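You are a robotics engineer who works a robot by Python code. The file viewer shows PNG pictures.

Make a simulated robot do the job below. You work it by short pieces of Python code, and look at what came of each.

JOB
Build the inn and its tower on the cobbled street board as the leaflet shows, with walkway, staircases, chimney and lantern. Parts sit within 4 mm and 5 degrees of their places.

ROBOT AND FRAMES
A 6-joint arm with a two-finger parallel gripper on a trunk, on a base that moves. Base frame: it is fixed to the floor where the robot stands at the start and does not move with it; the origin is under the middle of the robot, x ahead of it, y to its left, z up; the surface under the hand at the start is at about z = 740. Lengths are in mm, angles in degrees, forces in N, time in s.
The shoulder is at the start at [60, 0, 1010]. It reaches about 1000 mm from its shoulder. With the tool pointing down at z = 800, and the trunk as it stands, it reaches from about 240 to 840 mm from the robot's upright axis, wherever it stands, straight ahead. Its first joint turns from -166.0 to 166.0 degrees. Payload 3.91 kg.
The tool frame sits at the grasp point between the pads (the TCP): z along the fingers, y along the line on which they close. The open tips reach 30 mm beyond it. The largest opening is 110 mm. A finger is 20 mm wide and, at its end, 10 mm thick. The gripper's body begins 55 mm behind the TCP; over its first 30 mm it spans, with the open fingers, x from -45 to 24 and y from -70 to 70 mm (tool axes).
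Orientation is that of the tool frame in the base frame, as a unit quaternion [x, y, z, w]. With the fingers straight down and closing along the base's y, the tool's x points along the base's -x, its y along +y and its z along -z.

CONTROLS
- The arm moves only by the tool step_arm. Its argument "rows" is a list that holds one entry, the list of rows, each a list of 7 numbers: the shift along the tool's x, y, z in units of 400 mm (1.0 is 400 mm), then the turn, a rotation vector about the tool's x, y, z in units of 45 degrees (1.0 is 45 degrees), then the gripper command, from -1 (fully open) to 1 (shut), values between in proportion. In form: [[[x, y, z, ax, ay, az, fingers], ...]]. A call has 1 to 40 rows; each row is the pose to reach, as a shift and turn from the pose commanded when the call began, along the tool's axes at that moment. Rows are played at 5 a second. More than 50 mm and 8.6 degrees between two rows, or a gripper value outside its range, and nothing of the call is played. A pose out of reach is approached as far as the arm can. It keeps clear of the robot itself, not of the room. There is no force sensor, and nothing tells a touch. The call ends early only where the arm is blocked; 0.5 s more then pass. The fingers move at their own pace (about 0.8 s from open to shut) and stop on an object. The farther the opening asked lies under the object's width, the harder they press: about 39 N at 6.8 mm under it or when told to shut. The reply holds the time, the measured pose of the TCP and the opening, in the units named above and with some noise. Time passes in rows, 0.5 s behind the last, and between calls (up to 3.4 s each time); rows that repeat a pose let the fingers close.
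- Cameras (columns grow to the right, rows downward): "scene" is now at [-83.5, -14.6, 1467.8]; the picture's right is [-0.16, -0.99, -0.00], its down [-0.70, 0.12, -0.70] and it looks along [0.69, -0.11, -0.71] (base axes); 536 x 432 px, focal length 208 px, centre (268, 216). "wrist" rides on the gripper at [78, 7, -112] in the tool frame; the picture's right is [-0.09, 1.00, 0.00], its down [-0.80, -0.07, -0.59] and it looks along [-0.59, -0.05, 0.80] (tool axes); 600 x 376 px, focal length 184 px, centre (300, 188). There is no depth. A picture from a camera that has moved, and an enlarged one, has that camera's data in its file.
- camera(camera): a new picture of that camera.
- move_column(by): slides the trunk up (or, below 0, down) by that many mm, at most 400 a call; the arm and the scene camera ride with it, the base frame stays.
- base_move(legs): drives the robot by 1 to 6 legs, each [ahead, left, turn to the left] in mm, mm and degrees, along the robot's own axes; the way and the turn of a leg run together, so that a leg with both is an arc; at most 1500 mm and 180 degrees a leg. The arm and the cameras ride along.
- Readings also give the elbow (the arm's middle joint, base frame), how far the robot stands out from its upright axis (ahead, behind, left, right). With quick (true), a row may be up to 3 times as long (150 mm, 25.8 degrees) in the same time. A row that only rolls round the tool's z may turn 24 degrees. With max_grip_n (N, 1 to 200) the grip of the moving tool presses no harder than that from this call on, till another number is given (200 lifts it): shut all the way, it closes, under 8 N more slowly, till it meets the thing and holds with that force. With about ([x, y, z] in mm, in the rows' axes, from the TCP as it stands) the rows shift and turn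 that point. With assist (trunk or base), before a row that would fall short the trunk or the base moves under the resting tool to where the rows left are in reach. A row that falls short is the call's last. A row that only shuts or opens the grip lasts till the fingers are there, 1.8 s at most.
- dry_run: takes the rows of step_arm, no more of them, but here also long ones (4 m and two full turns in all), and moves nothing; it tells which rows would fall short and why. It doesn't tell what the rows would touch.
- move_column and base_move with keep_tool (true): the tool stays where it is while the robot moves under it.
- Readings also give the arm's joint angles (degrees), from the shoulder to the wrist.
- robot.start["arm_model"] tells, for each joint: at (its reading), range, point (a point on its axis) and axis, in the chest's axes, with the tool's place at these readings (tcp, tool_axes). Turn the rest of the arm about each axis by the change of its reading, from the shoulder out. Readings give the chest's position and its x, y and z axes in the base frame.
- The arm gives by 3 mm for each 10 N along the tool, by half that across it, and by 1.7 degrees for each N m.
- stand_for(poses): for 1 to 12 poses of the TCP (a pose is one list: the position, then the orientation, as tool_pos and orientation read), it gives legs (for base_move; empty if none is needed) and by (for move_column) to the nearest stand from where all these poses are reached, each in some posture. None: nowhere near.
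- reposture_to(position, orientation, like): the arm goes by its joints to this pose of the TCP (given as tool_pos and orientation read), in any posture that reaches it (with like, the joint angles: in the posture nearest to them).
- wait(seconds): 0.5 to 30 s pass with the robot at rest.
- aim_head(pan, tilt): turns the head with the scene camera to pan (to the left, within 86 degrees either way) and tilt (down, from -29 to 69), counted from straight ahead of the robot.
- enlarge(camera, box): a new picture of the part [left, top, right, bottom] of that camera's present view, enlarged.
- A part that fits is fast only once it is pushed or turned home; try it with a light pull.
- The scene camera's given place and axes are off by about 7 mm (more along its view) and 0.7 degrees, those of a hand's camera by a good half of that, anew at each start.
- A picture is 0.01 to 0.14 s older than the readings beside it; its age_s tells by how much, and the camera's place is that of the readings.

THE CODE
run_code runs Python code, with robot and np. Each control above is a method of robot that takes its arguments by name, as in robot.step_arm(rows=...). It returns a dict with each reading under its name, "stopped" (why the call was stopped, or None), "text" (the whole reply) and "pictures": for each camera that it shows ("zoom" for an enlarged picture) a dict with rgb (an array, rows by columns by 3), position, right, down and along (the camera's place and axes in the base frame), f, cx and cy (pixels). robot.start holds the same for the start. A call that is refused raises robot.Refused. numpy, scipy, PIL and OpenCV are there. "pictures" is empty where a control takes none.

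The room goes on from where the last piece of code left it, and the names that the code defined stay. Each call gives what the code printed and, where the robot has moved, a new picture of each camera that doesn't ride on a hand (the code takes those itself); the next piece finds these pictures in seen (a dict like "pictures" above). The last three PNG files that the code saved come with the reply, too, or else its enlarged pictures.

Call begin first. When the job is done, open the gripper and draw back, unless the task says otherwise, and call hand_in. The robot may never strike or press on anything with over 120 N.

Request:
begin()

```text
The code runs in /workdir/runs/start0.
clock: 0.0
tool_pos: [414.7, -146.1, 995.0]
orientation: [0.0, 1.0, 0.0, 0.0]
gripper_width: 110.2
joint angles: [12.5, 19.5, 0.0, 102.2, 0.0, 58.3, -12.5]
elbow: [155.1, -21.7, 1432.7]
trunk travel left (down, up): [-425.0, 115.0]
robot x, y, heading: [-2.0, 4.3, 0.4]
stands out: [479.0, 280.0, 280.0, 280.0]
chest position: [0.1, -0.4, 1009.8]
chest axes: [[1.0, 0.0, -0.0006], [0.0, 1.0, 0.0003], [0.0006, -0.0003, 1.0]]
head pan, tilt: [-9.4, 45.3]
at 0 s; pictures: scene
```

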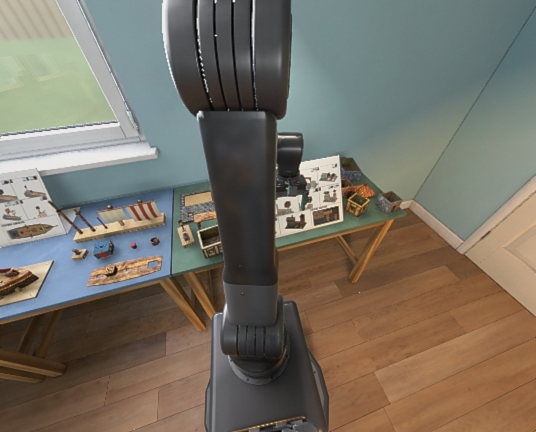

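```python
from PIL import Image
import json
print({k:v for k,v in robot.start.items() if k not in('pictures',)})
r=robot.camera(camera='wrist')
print(r['text'])
p=r['pictures']['wrist']
print({k:v for k,v in p.items() if k!='rgb'})
Image.fromarray(p['rgb']).resize((1200,752),Image.LANCZOS).save('w.png')
r=robot.enlarge(camera='scene',box=[160,130,420,290])
p=r['pictures']['zoom']
print(p['rgb'].shape,{k:v for k,v in p.items() if k!='rgb'})
Image.fromarray(p['rgb']).save('z.png')
```

```text
{'stopped': None, 'text': 'clock: 0.0\ntool_pos: [414.7, -146.1, 995.0]\norientation: [0.0, 1.0, 0.0, 0.0]\ngripper_width: 110.2\njoint angles: [12.5, 19.5, 0.0, 102.2, 0.0, 58.3, -12.5]\nelbow: [155.1, -21.7, 1432.7]\ntrunk travel left (down, up): [-425.0, 115.0]\nrobot x, y, heading: [-2.0, 4.3, 0.4]\nstands out: [479.0, 280.0, 280.0, 280.0]\nchest position: [0.1, -0.4, 1009.8]\nchest axes: [[1.0, 0.0, -0.0006], [0.0, 1.0, 0.0003], [0.0006, -0.0003, 1.0]]\nhead pan, tilt: [-9.4, 45.3]', 'clock': 0.0, 'tool_pos': [414.7, -146.1, 995.0], 'orientation': [0.0, 1.0, 0.0, 0.0], 'gripper_width': 110.2, 'joint angles': [12.5, 19.5, 0.0, 102.2, 0.0, 58.3, -12.5], 'elbow': [155.1, -21.7, 1432.7], 'trunk travel left (down, up)': [-425.0, 115.0], 'robot x, y, heading': [-2.0, 4.3, 0.4], 'stands out': [479.0, 280.0, 280.0, 280.0], 'chest position': [0.1, -0.4, 1009.8], 'chest axes': [[1.0, 0.0, -0.0006], [0.0, 1.0, 0.0003], [0.0006, -0.0003, 1.0]], 'head pan, tilt': [-9.4, 45.3], 'arm_model': {'at': [12.52, 19.5, 0.0, 102.18, 0.0, 58.33, -12.51], 'range': [[-164.0, 164.0], [-84.0, 118.0], [0.0, 0.0], [2.0, 152.0], [-164.0, 164.0], [-115.0, 115.0], [-172.0, 172.0]], 'point': [[59.5, 0.3, -179.8], [59.4, 0.3, 0.2], [101.4, -9.0, 121.8], [153.3, -20.4, 422.2], [223.4, -36.0, 319.2], [412.8, -144.7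, 190.8], [412.8, -144.8, 120.8]], 'axis': [[0.0006, -0.0003, -1.0], [0.2167, 0.9762, -0.0002], [0.0, 0.0, 0.0], [0.2167, 0.9762, -0.0002], [0.8311, -0.1846, -0.5246], [0.2167, 0.9762, -0.0003], [0.0005, -0.0004, -1.0]], 'slides': [False, False, False, False, False, False, False], 'tcp': [412.9, -144.8, -14.2], 'tool_axes': [[-1.0, 0.0001, -0.0005], [0.0001, 1.0, -0.0004], [0.0005, -0.0004, -1.0]]}}
taken
{'position': array([ 336.9, -136.4, 1106.9]), 'right': array([0.088 , 0.9961, 0.0011]), 'down': array([ 0.8014, -0.0714,  0.5938]), 'along': array([ 0.5916, -0.0513, -0.8045]), 'f': 184.3, 'cx': 300.0, 'cy': 188.0, 'age_s': 0.029}
(432, 536, 3) {'position': array([ -83.5,  -14.6, 1467.8]), 'right': array([-1.626e-01, -9.867e-01, -2.000e-04]), 'down': array([-0.7016,  0.1158, -0.7031]), 'along': array([ 0.6938, -0.1141, -0.7111]), 'f': 429.7, 'cx': 222.6, 'cy': 228.4, 'age_s': 0.016}
at 0 s; pictures: w.png, z.png
```

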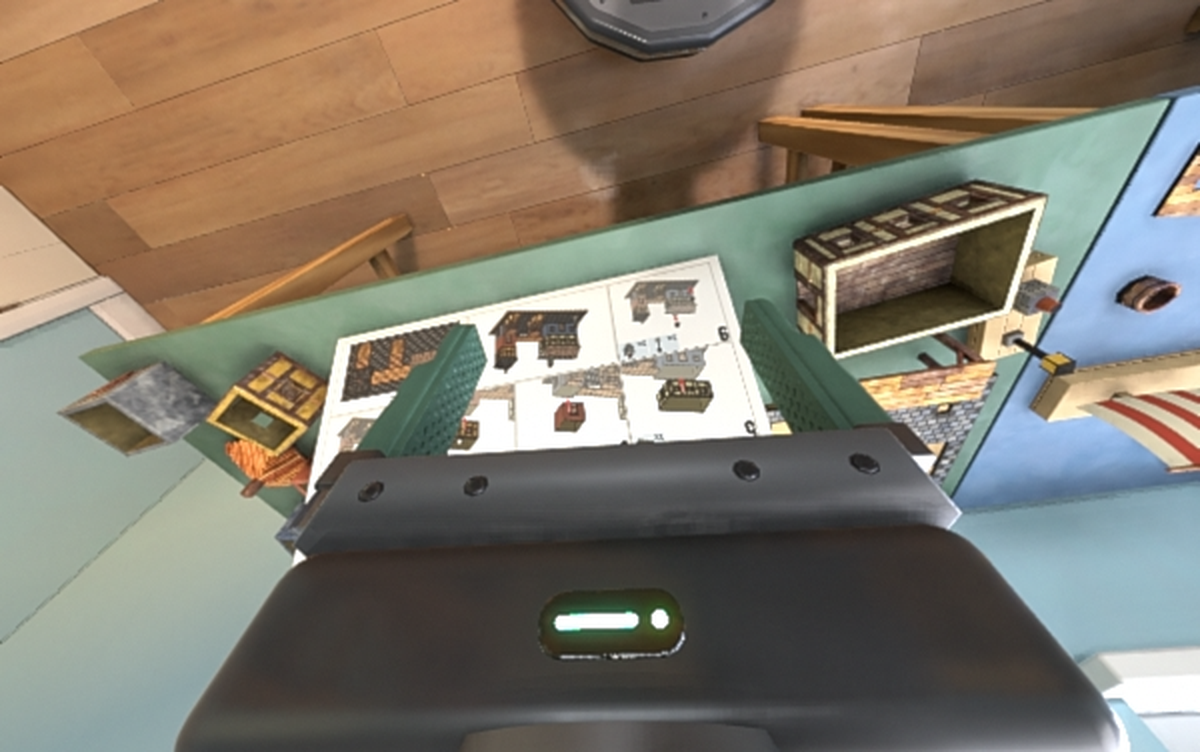

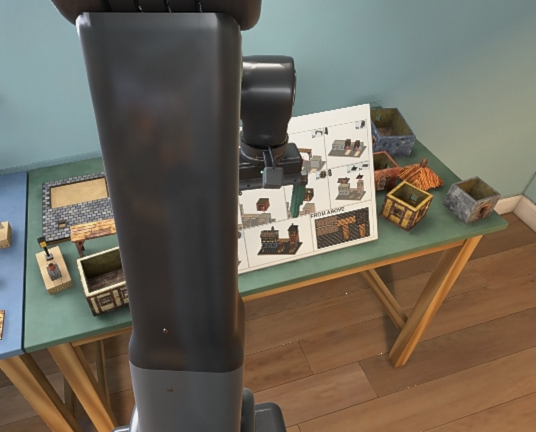

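```python
src = r'''
import numpy as np, cv2, pickle
from PIL import Image, ImageDraw
from scipy.spatial.transform import Rotation as Rot, Slerp
np.set_printoptions(precision=2, suppress=True, linewidth=150)
class S: pass
def upd(r):
    if 'tool_pos' in r:
        S.pos=np.array(r['tool_pos'],float); S.R=Rot.from_quat(r['orientation']).as_matrix(); S.w=r['gripper_width']; S.last=r
    return r
def Rdown(yaw=0,tilt=0,roll=0):
    # tool down; yaw about base z (0: closing along y, camera on the -x side). tilt>0: fingers point outward (+x at yaw 0)
    R0=np.array([[-1,0,0],[0,1,0],[0,0,-1.]])
    return Rot.from_euler('z',yaw,degrees=True).as_matrix()@Rot.from_euler('x',roll,degrees=True).as_matrix()@Rot.from_euler('y',-tilt,degrees=True).as_matrix()@R0
def gcmd(w): return float(np.clip(1-2*w/110.,-1,1))
def mkrows(wps,step=30,astep=7,p0=None,R0=None):
    p0=S.cp if p0 is None else p0; R0=S.cR if R0 is None else R0
    rows=[];pp,Rp=p0,R0
    for (p,R,g) in wps:
        d=np.linalg.norm(p-pp); rv=Rot.from_matrix(Rp.T@R).as_rotvec(); a=np.degrees(np.linalg.norm(rv))
        n=max(1,int(np.ceil(max(d/step,a/astep))))
        for i in range(1,n+1):
            t=i/n; pi=pp+(p-pp)*t; Ri=Rp@Rot.from_rotvec(rv*t).as_matrix()
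            rows.append((pi,Ri,g))
        pp,Rp=p,R
    return rows
def torow(p,R,g):
    return [float(x) for x in list(S.cR.T@(p-S.cp)/400)+list(np.degrees(Rot.from_matrix(S.cR.T@R).as_rotvec())/45)+[g]]
def play(rows,**kw):
    r=None
    while rows:
        ch=rows[:40]
        # keep turn below 170 deg
        k=len(ch)
        for i,(p,R,g) in enumerate(ch):
            if np.degrees(Rot.from_matrix(S.cR.T@R).magnitude())>150: k=i;break
        ch=rows[:k]; rows=rows[k:]
        r=upd(robot.step_arm(rows=[[torow(*x) for x in ch]],**kw))
        S.cp,S.cR,S.g=ch[-1][0].copy(),ch[-1][1].copy(),ch[-1][2]
        if r['stopped']:
            print('STOPPED',r['stopped']); print(r['text']); S.cp,S.cR=S.pos.copy(),S.R.copy(); return r
    return r
def err():
    return S.pos-S.cp, np.degrees(Rot.from_matrix(S.R@S.cR.T).as_rotvec())
def mv(p=None,R=None,w=None,step=30,astep=7,d=None,hold=0,q=False,**kw):
    p=S.cp.copy() if p is None else np.array(p,float)
    if d is not None: p=p+np.array(d,float)
    R=S.cR if R is None else R
    g=S.g if w is None else gcmd(w)
    rows=mkrows([(p,R,g)],step,astep)
    rows+= [rows[-1]]*hold
    r=play(rows,**kw)
    if not q:
        e=err(); print('t',r.get('clock'),'pos',S.pos,'err',e[0],e[1],'w',S.w,'j',r.get('joint angles'))
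    return r
def dry(p,R):
    r=robot.dry_run(rows=[[torow(np.array(p,float),R,S.g)]]); print(r['text']); return r
def sync():
    S.cp,S.cR=S.pos.copy(),S.R.copy()
def cam(name='wrist'):
    return robot.camera(camera=name)['pictures'][name]
def zoom(name,box):
    return robot.enlarge(camera=name,box=[float(x) for x in box])['pictures']['zoom']
def save(p,fn,s=1,rot=False):
    im=Image.fromarray(p['rgb'] if isinstance(p,dict) else p)
    if s!=1: im=im.resize((int(im.width*s),int(im.height*s)),Image.LANCZOS)
    if rot: im=im.rotate(180)
    im.save(fn)
def ray(p,u,v):
    d=np.array(p['along'])+np.array(p['right'])*(u-p['cx'])/p['f']+np.array(p['down'])*(v-p['cy'])/p['f']
    return np.array(p['position']),d/np.linalg.norm(d)
def onz(p,u,v,z):
    o,d=ray(p,u,v); return o+d*(z-o[2])/d[2]
def proj(p,X):
    X=np.asarray(X,float)-p['position']; z=X@p['along']
    return np.stack([p['cx']+p['f']*(X@p['right'])/z,p['cy']+p['f']*(X@p['down'])/z],-1)
def tri(obs):
    A=np.zeros((3,3));b=np.zeros(3)
    for p,u,v in obs:
        o,d=ray(p,u,v);M=np.eye(3)-np.outer(d,d);A+=M;b+=M@o
    X=np.linalg.solve(A,b)
    return X,[float(np.round(np.linalg.norm(np.cross(X-ray(*o)[0],ray(*o)[1])),1)) for o in obs]
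'''
open('h.py','w').write(src); exec(src)
upd(robot.start); S.cp=np.array([414.7,-146.1,995.0]); S.cR=Rdown(); S.g=-1
mv([380,-146,1100])
mv([150,-420,1100],Rdown(-60))
```

```text
t 1.3 pos [ 378.8 -145.4 1101. ] err [-1.2  0.6  1. ] [0. 0. 0.] w 110.2 j [13.8, 7.5, 0.0, 96.7, 0.0, 75.7, -13.8]
t 4.3 pos [ 148.  -420.4 1099.2] err [-2.  -0.4 -0.8] [-0.14  0.21  0.25] w 110.2 j [69.3, 17.7, 0.0, 85.2, -0.1, 77.2, -9.6]
at 4 s; pictures: scene
```

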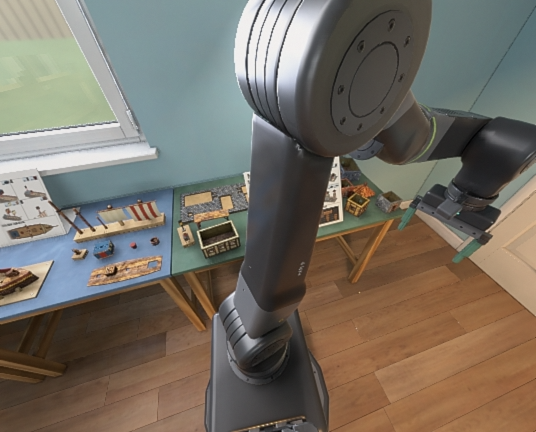

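```python
p=zoom('scene',[165,170,275,270]); save(p,'a.png',2); A0=p
mv([0,-620,1050],Rdown(-90))
p=zoom('scene',[235,140,415,260]); save(p,'b.png',2); B0=p
```

```text
t 7.2 pos [  -1.3 -619.3 1049.4] err [-1.3  0.7 -0.6] [ 0.   -0.16  0.08] w 110.2 j [89.6, 44.5, 0.0, 52.9, 0.0, 82.5, 0.2]
at 7 s; pictures: scene, a.png, b.png
```

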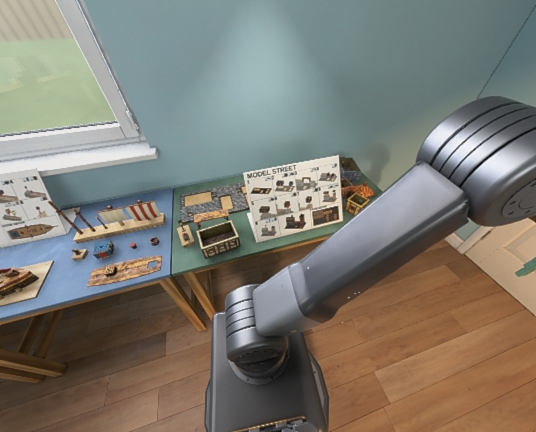

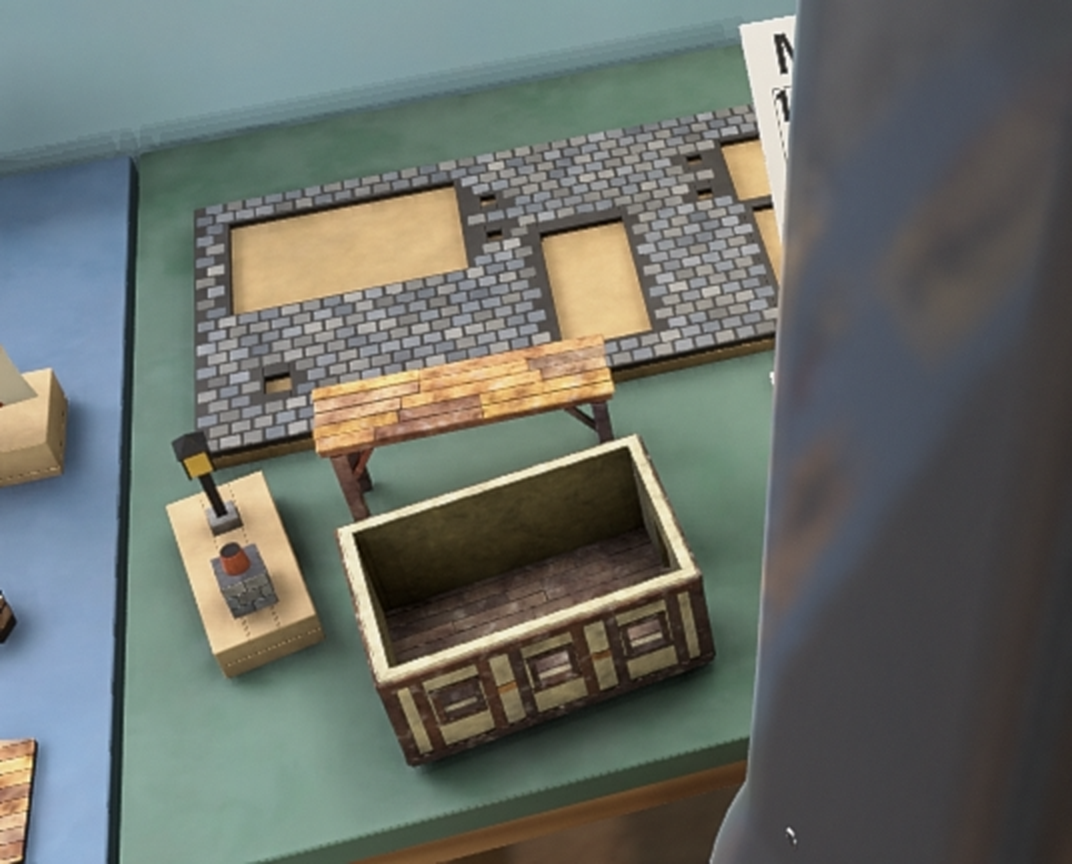

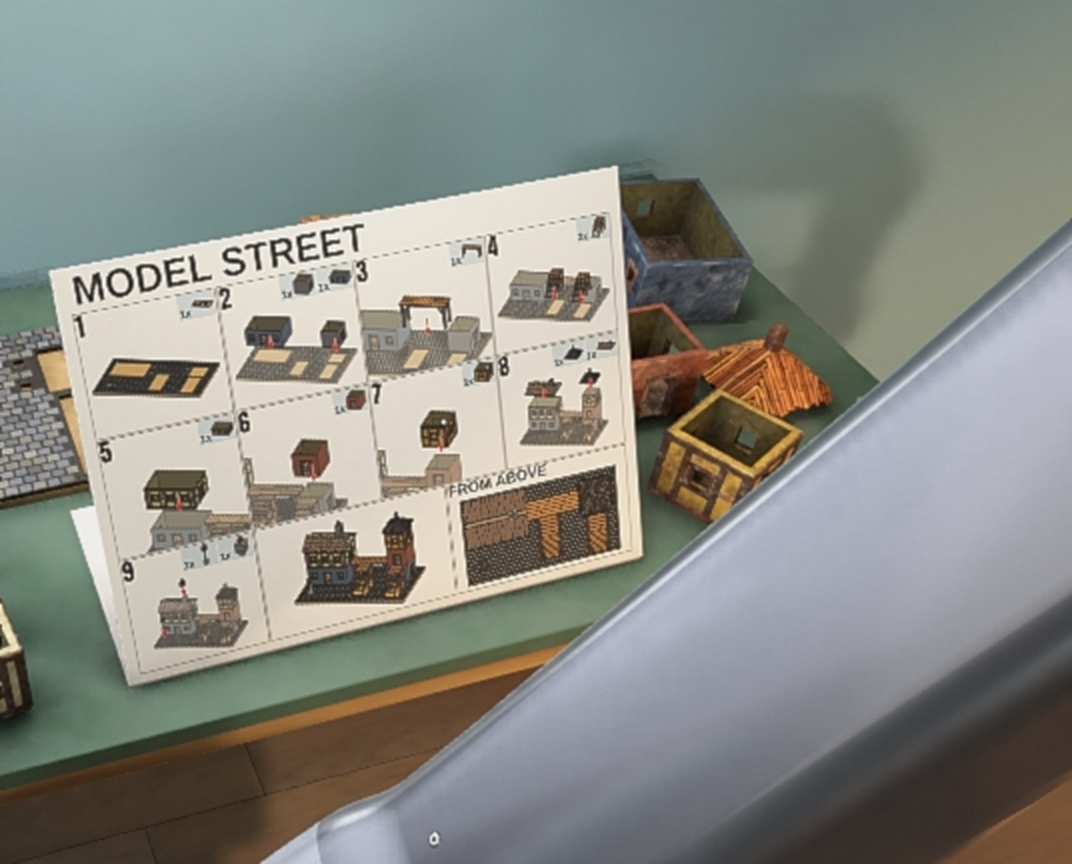

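```python
p=zoom('scene',[243,165,298,209]); save(p,'a.png',2)
p=zoom('scene',[290,155,345,199]); save(p,'b.png',2)
p=zoom('scene',[250,200,305,244]); save(p,'c.png',2)
for uv in [(130,686),(643,556),(72,510)]: print(onz(B0,uv[0]/2,uv[1]/2,740))
for uv in [(195,210),(195,455),(770,340),(135,160),(120,860),(745,740),(410,765),(715,660)]: print(uv,onz(A0,uv[0]/2,uv[1]/2,740))
```

```text
[472.74 -58.11 740.  ]
[ 534.74 -482.25  740.  ]
[663.38 -33.29 740.  ]
(195, 210) [869.75 313.83 740.  ]
(195, 455) [650.38 286.5  740.  ]
(770, 340) [690.46 -34.9  740.  ]
(135, 160) [929.31 359.2  740.  ]
(120, 860) [396.65 287.78 740.  ]
(745, 740) [414.81   2.72 740.  ]
(410, 765) [426.68 160.28 740.  ]
(715, 660) [464.31  13.51 740.  ]
at 7 s; pictures: a.png, b.png, c.png
```

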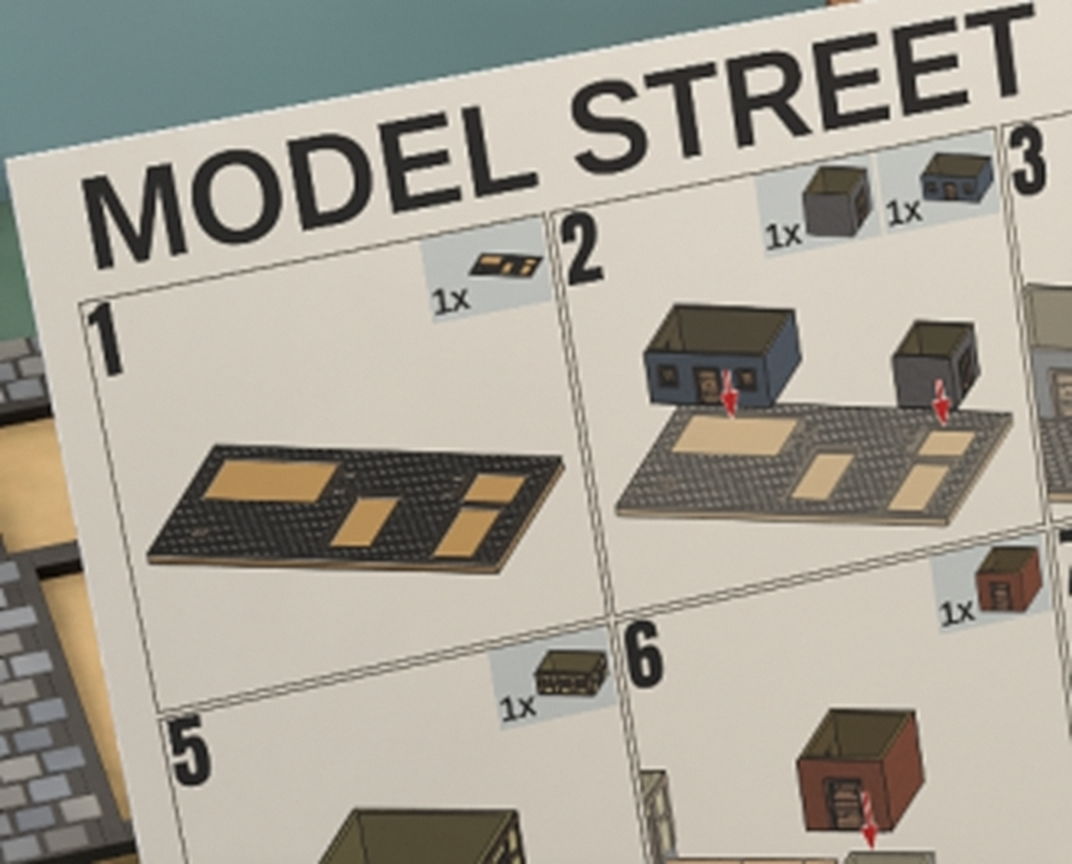

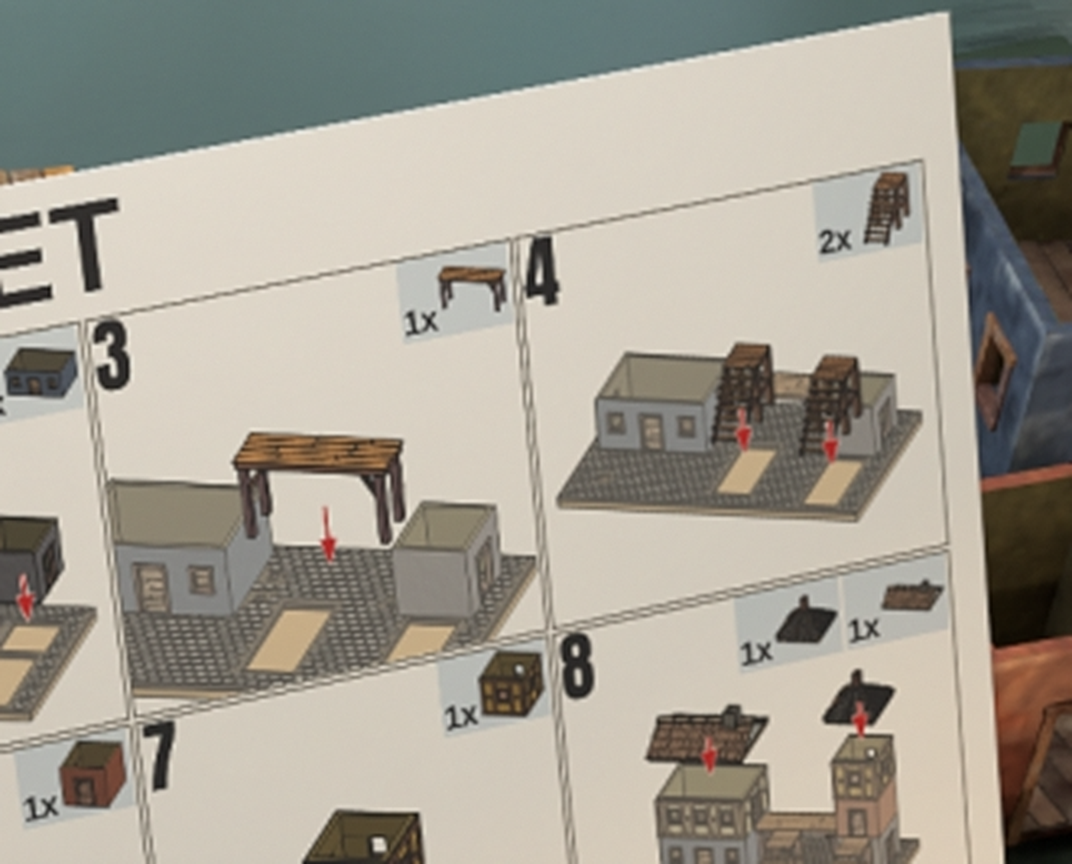

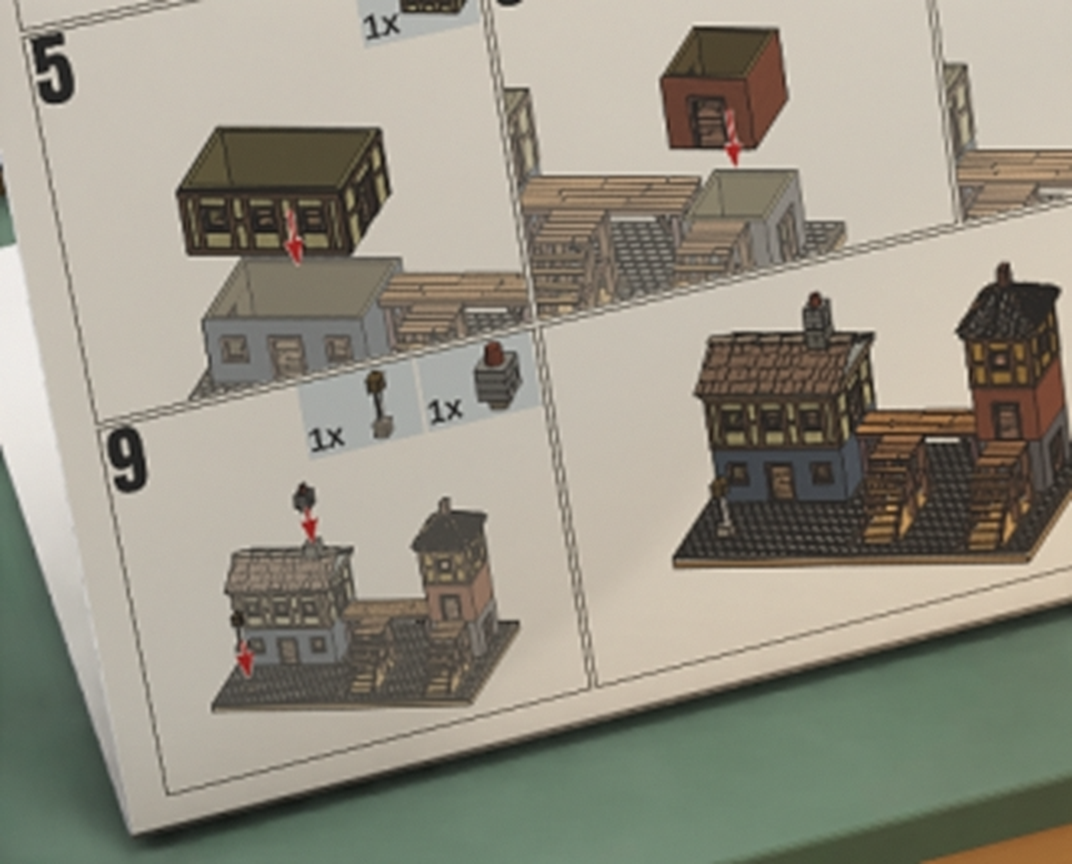

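```python
a=np.array([472.7,-58.1,740]);b=np.array([534.7,-482.3,740]);n=(b-a)/np.linalg.norm(b-a)
for uv,P in [((52,270),a),((617,167),b)]:
    o,d=ray(B0,uv[0]/2,uv[1]/2); t=((P-o)@n)/(d@n); print(o+t*d)
p=zoom('scene',[290,188,345,232]); save(p,'c.png',2)
mv([250,-430,1180],Rdown(-60,10))
mv([500,-250,1200],Rdown(8,0))
p=cam(); save(p,'a.png',2,True)
```

```text
[626.59 -35.61 999.84]
[ 690.04 -459.6  1001.33]
t 10.7 pos [ 248.9 -428.3 1181. ] err [-1.1  1.7  1. ] [ 0.15  0.1  -0.23] w 110.2 j [58.0, 15.7, 0.0, 75.0, -0.4, 79.5, 2.3]
t 13.4 pos [ 500.4 -248.7 1199.4] err [ 0.4  1.3 -0.6] [0.1  0.24 0.26] w 110.2 j [22.0, 25.2, 0.0, 59.1, 0.0, 96.0, -30.2]
at 13 s; pictures: scene, c.png, a.png
```

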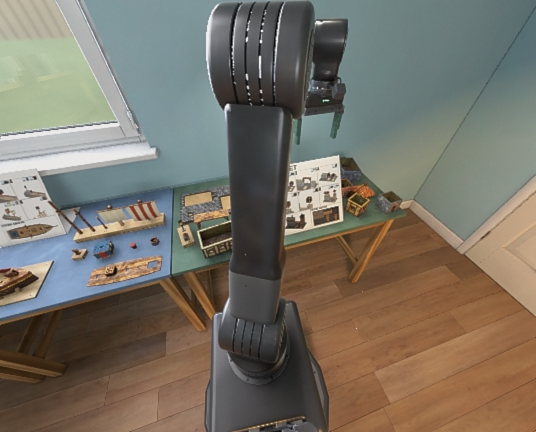

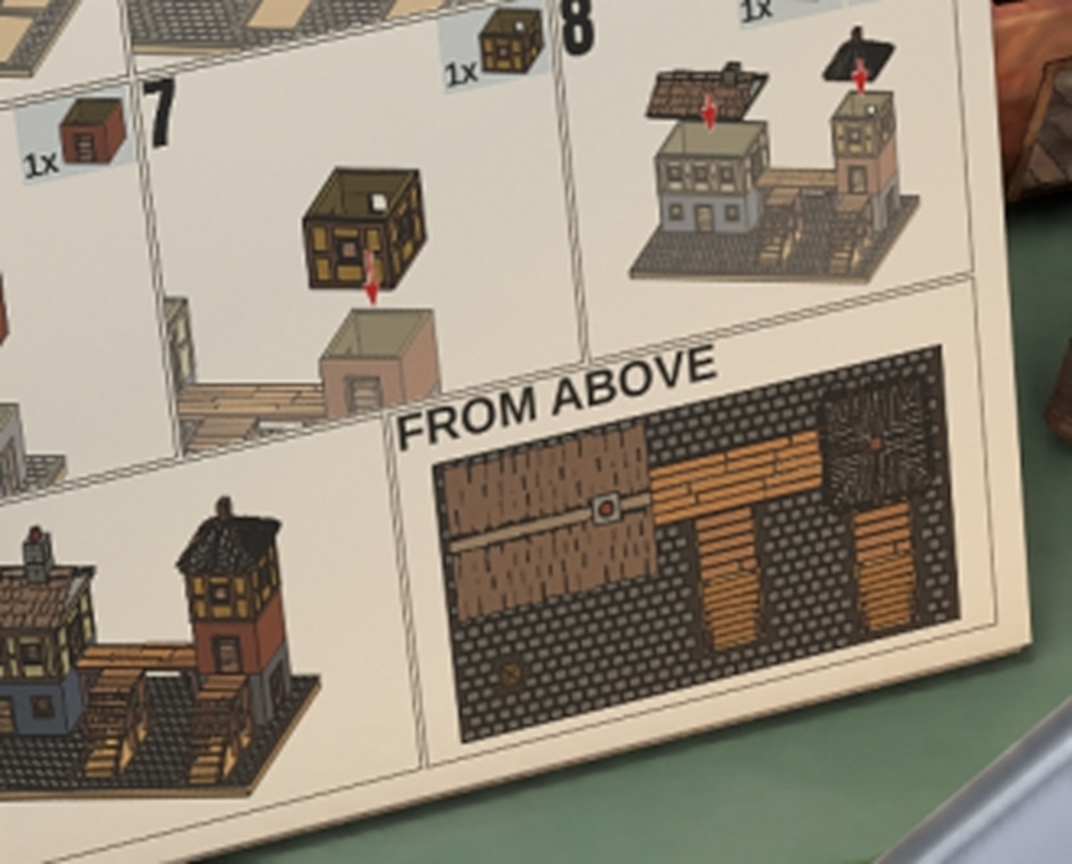

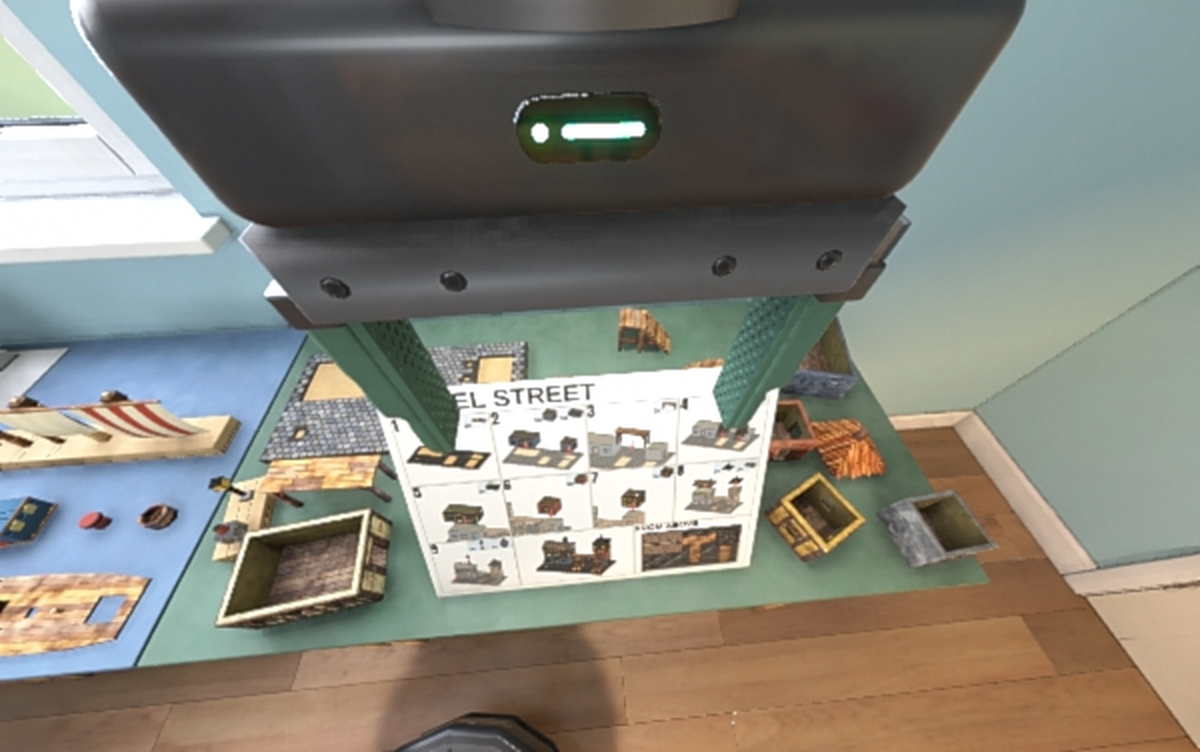

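```python
mv([440,-280,1080],Rdown(8,25))
W=cam()
a=np.array([472.7,-58.1,740]);b=np.array([534.7,-482.3,740]);c=np.array([626.6,-35.6,1000])
def L(u,v): return c+(b-a)*u+(a-c)*v
def zbox(P,pts,m=2):
    uv=proj(P,np.array(pts)); lo=uv.min(0)-m; hi=uv.max(0)+m
    H,Wd=P['rgb'].shape[:2]
    return [max(0,lo[0]),max(0,lo[1]),min(Wd,hi[0]),min(H,hi[1])]
def panel(u0,u1,v0,v1,fn):
    p=zoom('wrist',zbox(W,[L(u,v) for u in(u0,u1) for v in (v0,v1)])); save(p,fn,2,True); return p
save(W,'a.png',1.5,True)
panel(0.24,0.76,0.1,0.42,'b.png');panel(0.24,0.76,0.4,0.7,'c.png');
```

```text
t 14.8 pos [ 438.4 -278.9 1079. ] err [-1.6  1.1 -1. ] [-0.04 -0.12 -0.38] w 110.2 j [36.2, 17.4, 0.0, 88.6, 20.5, 56.9, -52.5]
at 15 s; pictures: scene, a.png, b.png, c.png
```

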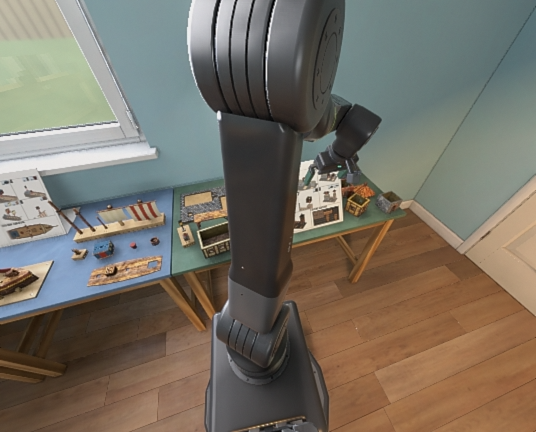

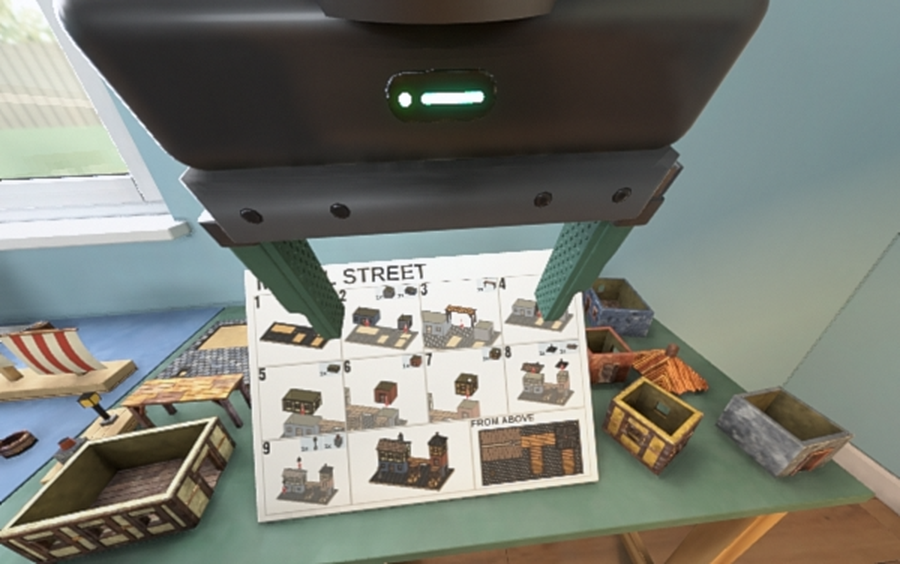

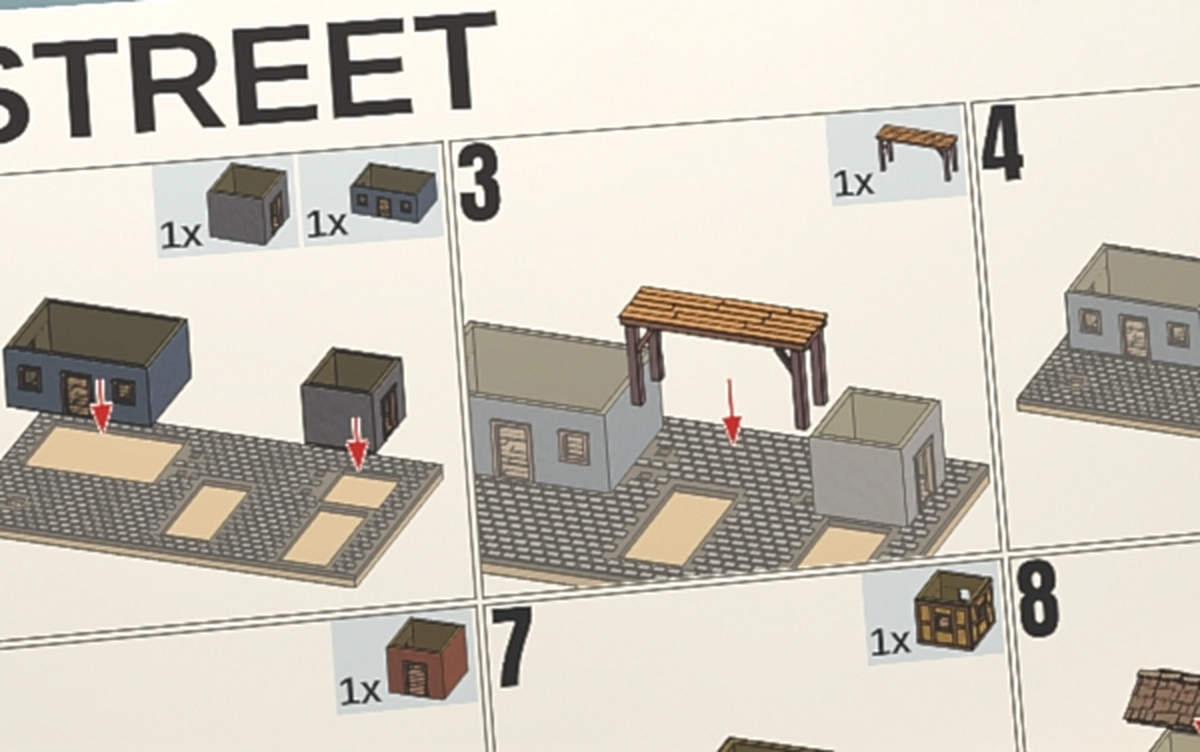

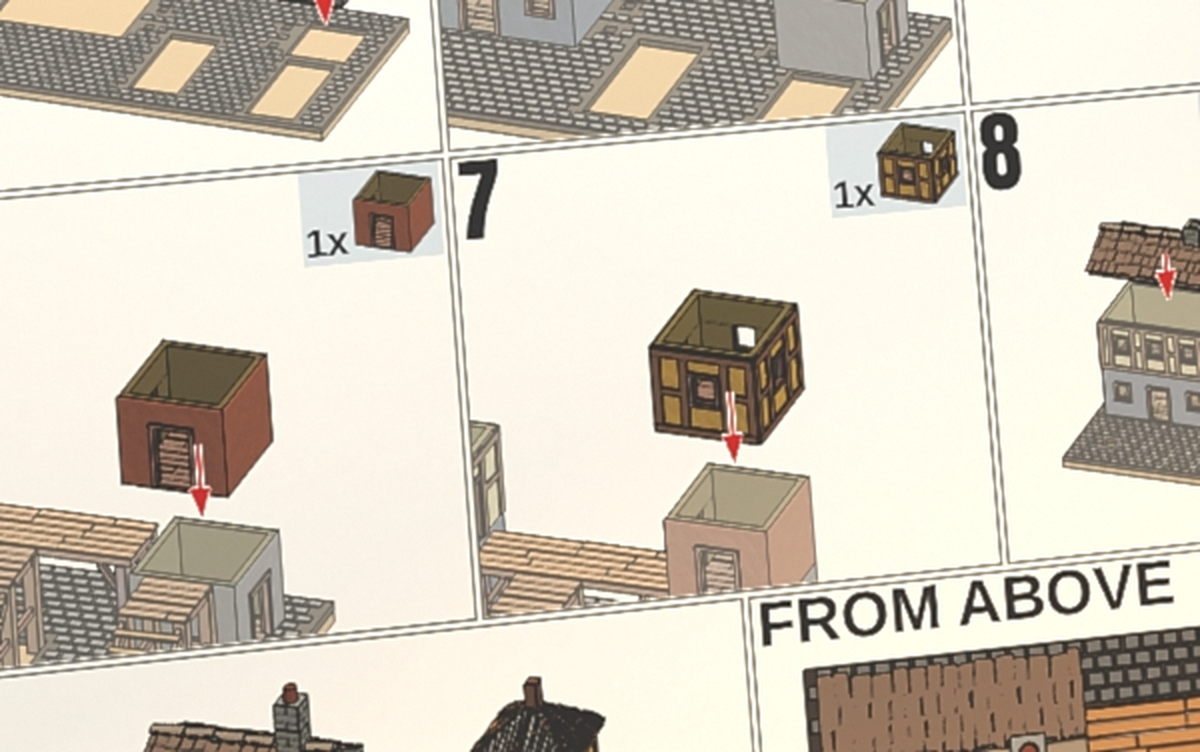

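```python
panel(0.0,0.3,0.45,1.0,'a.png');panel(0.26,0.64,0.68,0.98,'b.png');panel(0.72,1.0,0.2,0.7,'c.png');
```

```text
at 15 s; pictures: a.png, b.png, c.png
```

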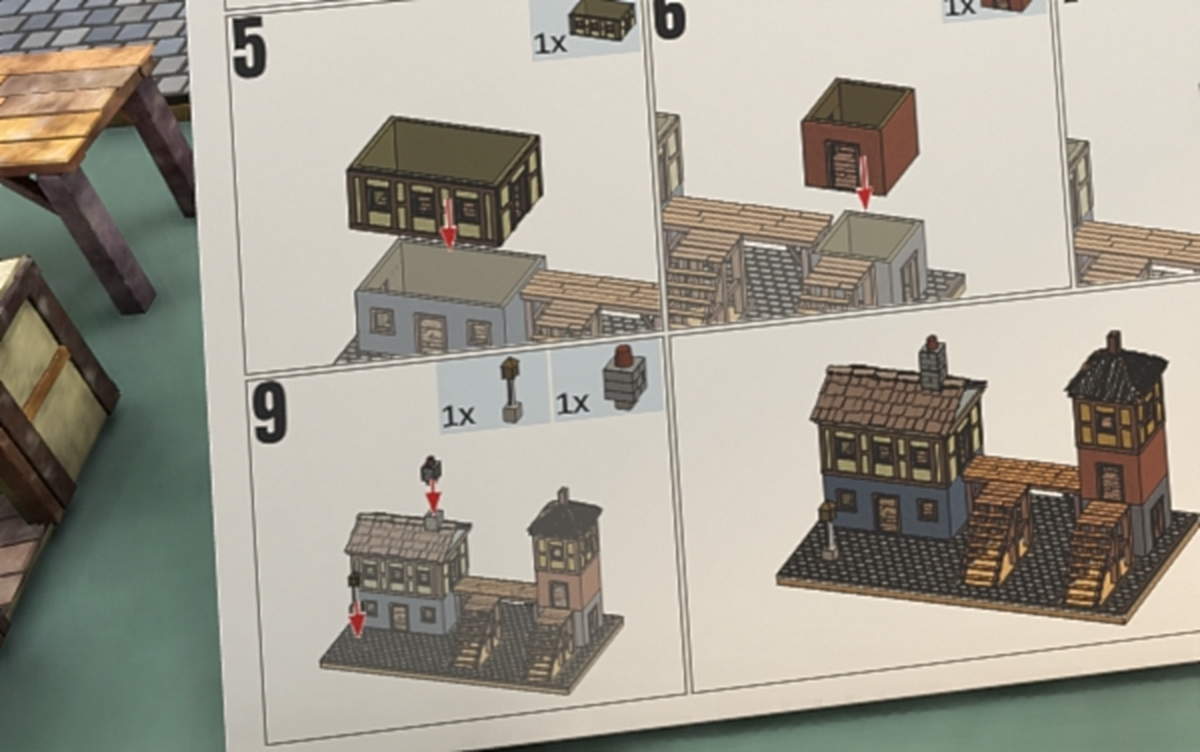

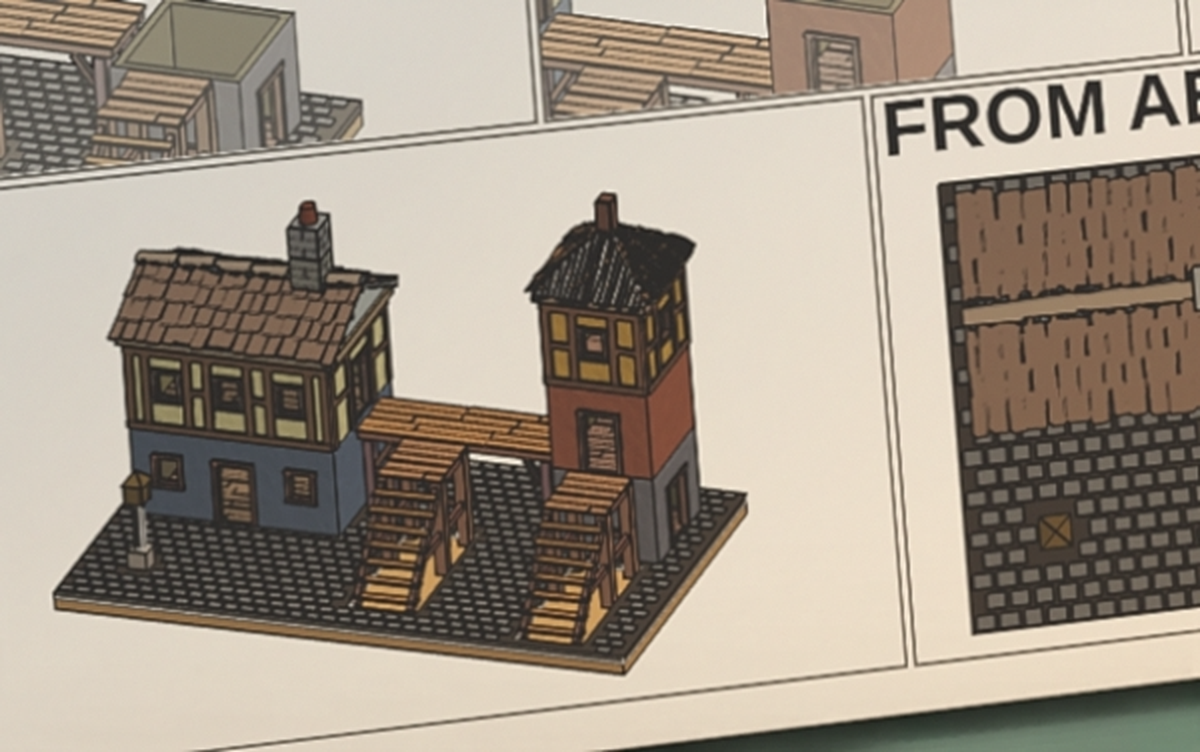

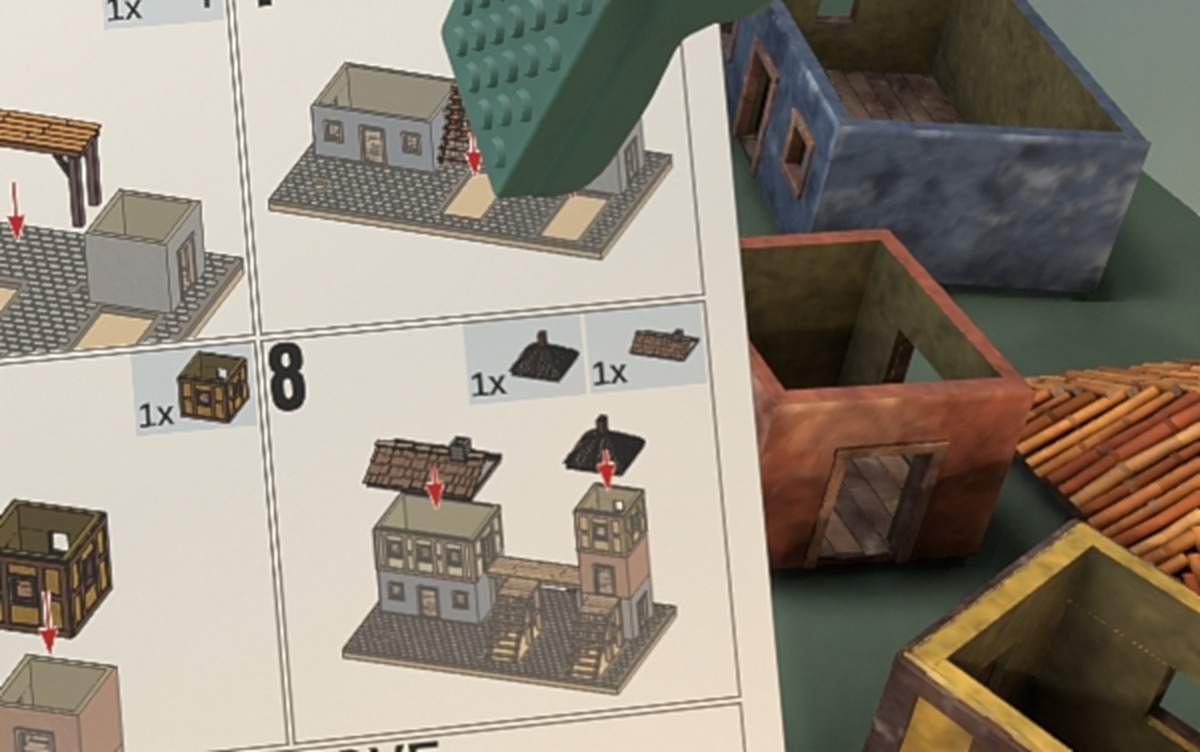

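```python
panel(0.62,1.0,0.68,0.98,'a.png');panel(0.02,0.26,0.48,0.7,'b.png');panel(0.26,0.5,0.45,0.7,'c.png');
```

```text
at 15 s; pictures: a.png, b.png, c.png
```

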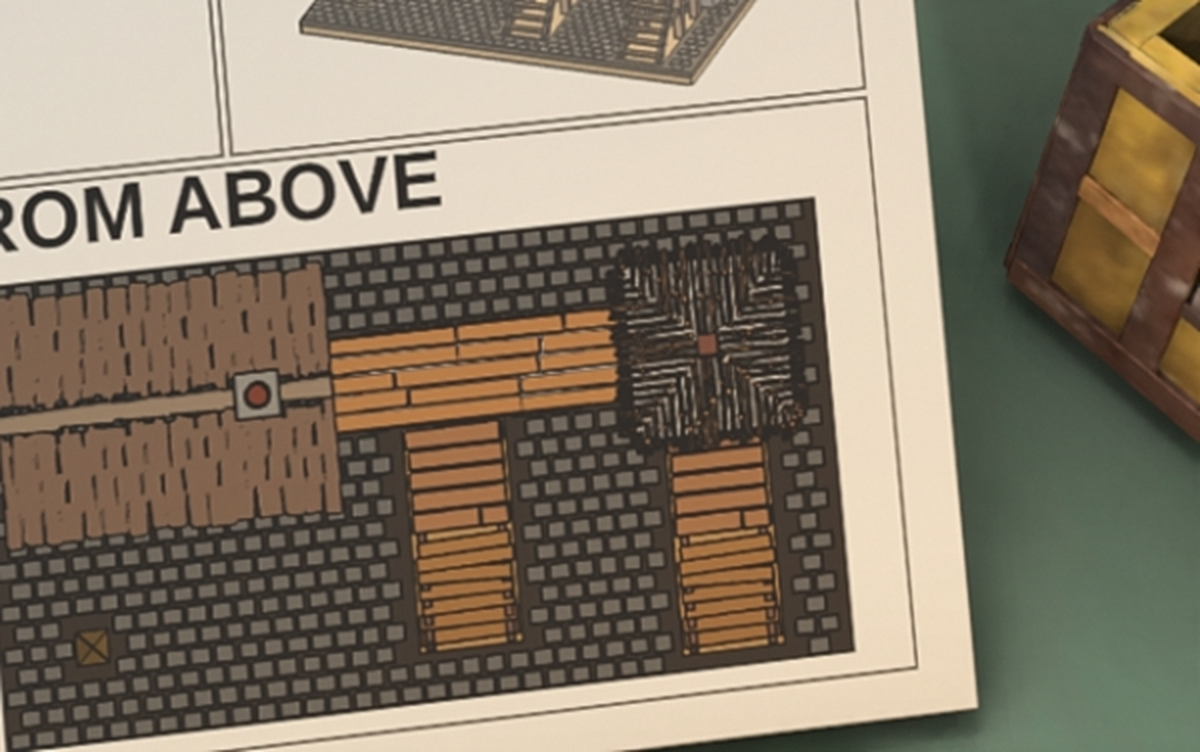

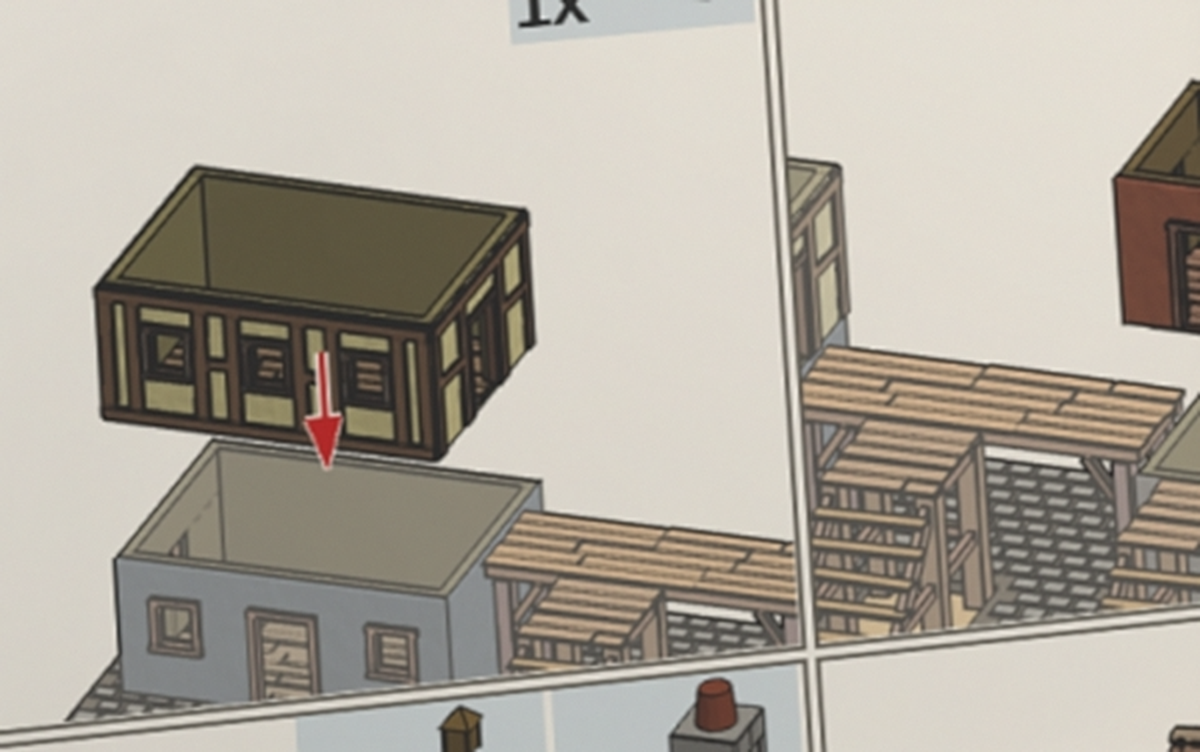

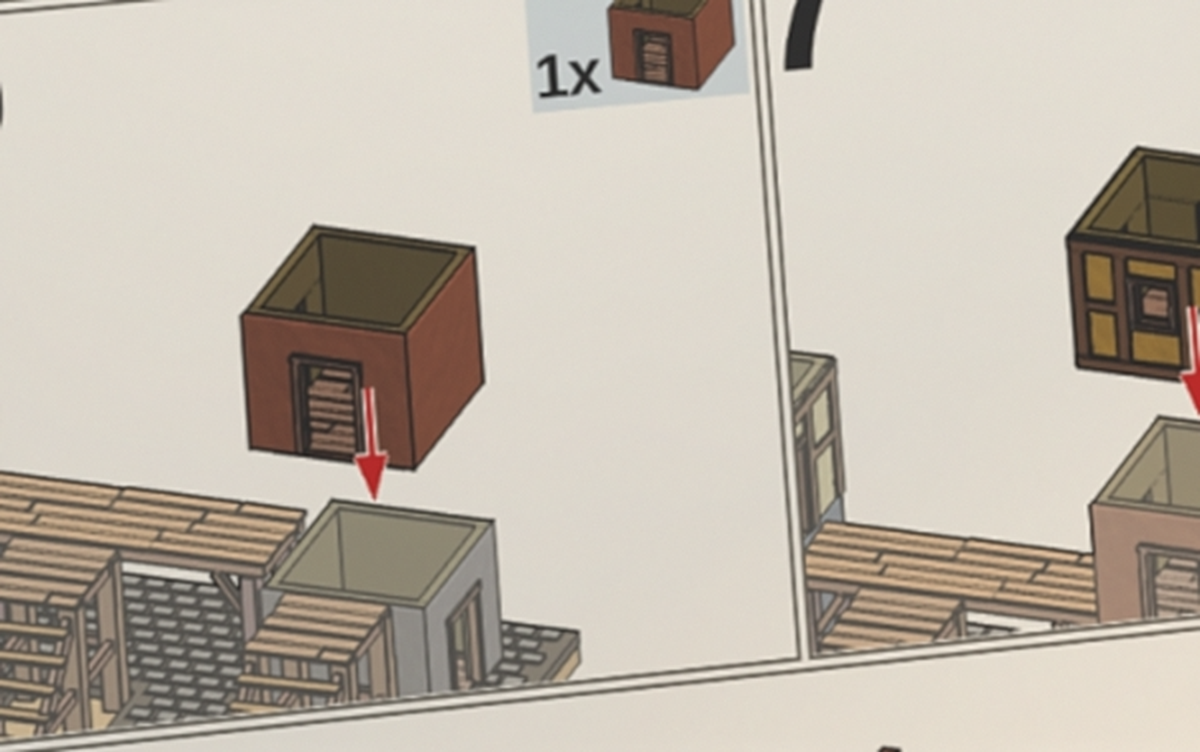

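```python
mv([480,-280,1180],Rdown(8,0))
mv([730,-330,1150],Rdown(8,-10))
W=cam(); save(W,'a.png',2,True)
p=zoom('wrist',[130,40,430,228]); save(p,'b.png',2,True); V1=p
```

```text
t 16.5 pos [ 480.  -278.5 1181.5] err [0.  1.5 1.5] [-0.24  0.21 -0.2 ] w 110.2 j [26.1, 25.0, 0.0, 62.5, -0.2, 92.5, -33.9]
t 18.4 pos [ 654.4 -315.2 1158.6] err [-75.6  14.8   8.6] [ 0.44 -3.07 -0.19] w 110.2 j [21.3, 56.7, 0.0, 14.0, -3.8, 115.1, -30.5]
at 18 s; pictures: scene, a.png, b.png
```

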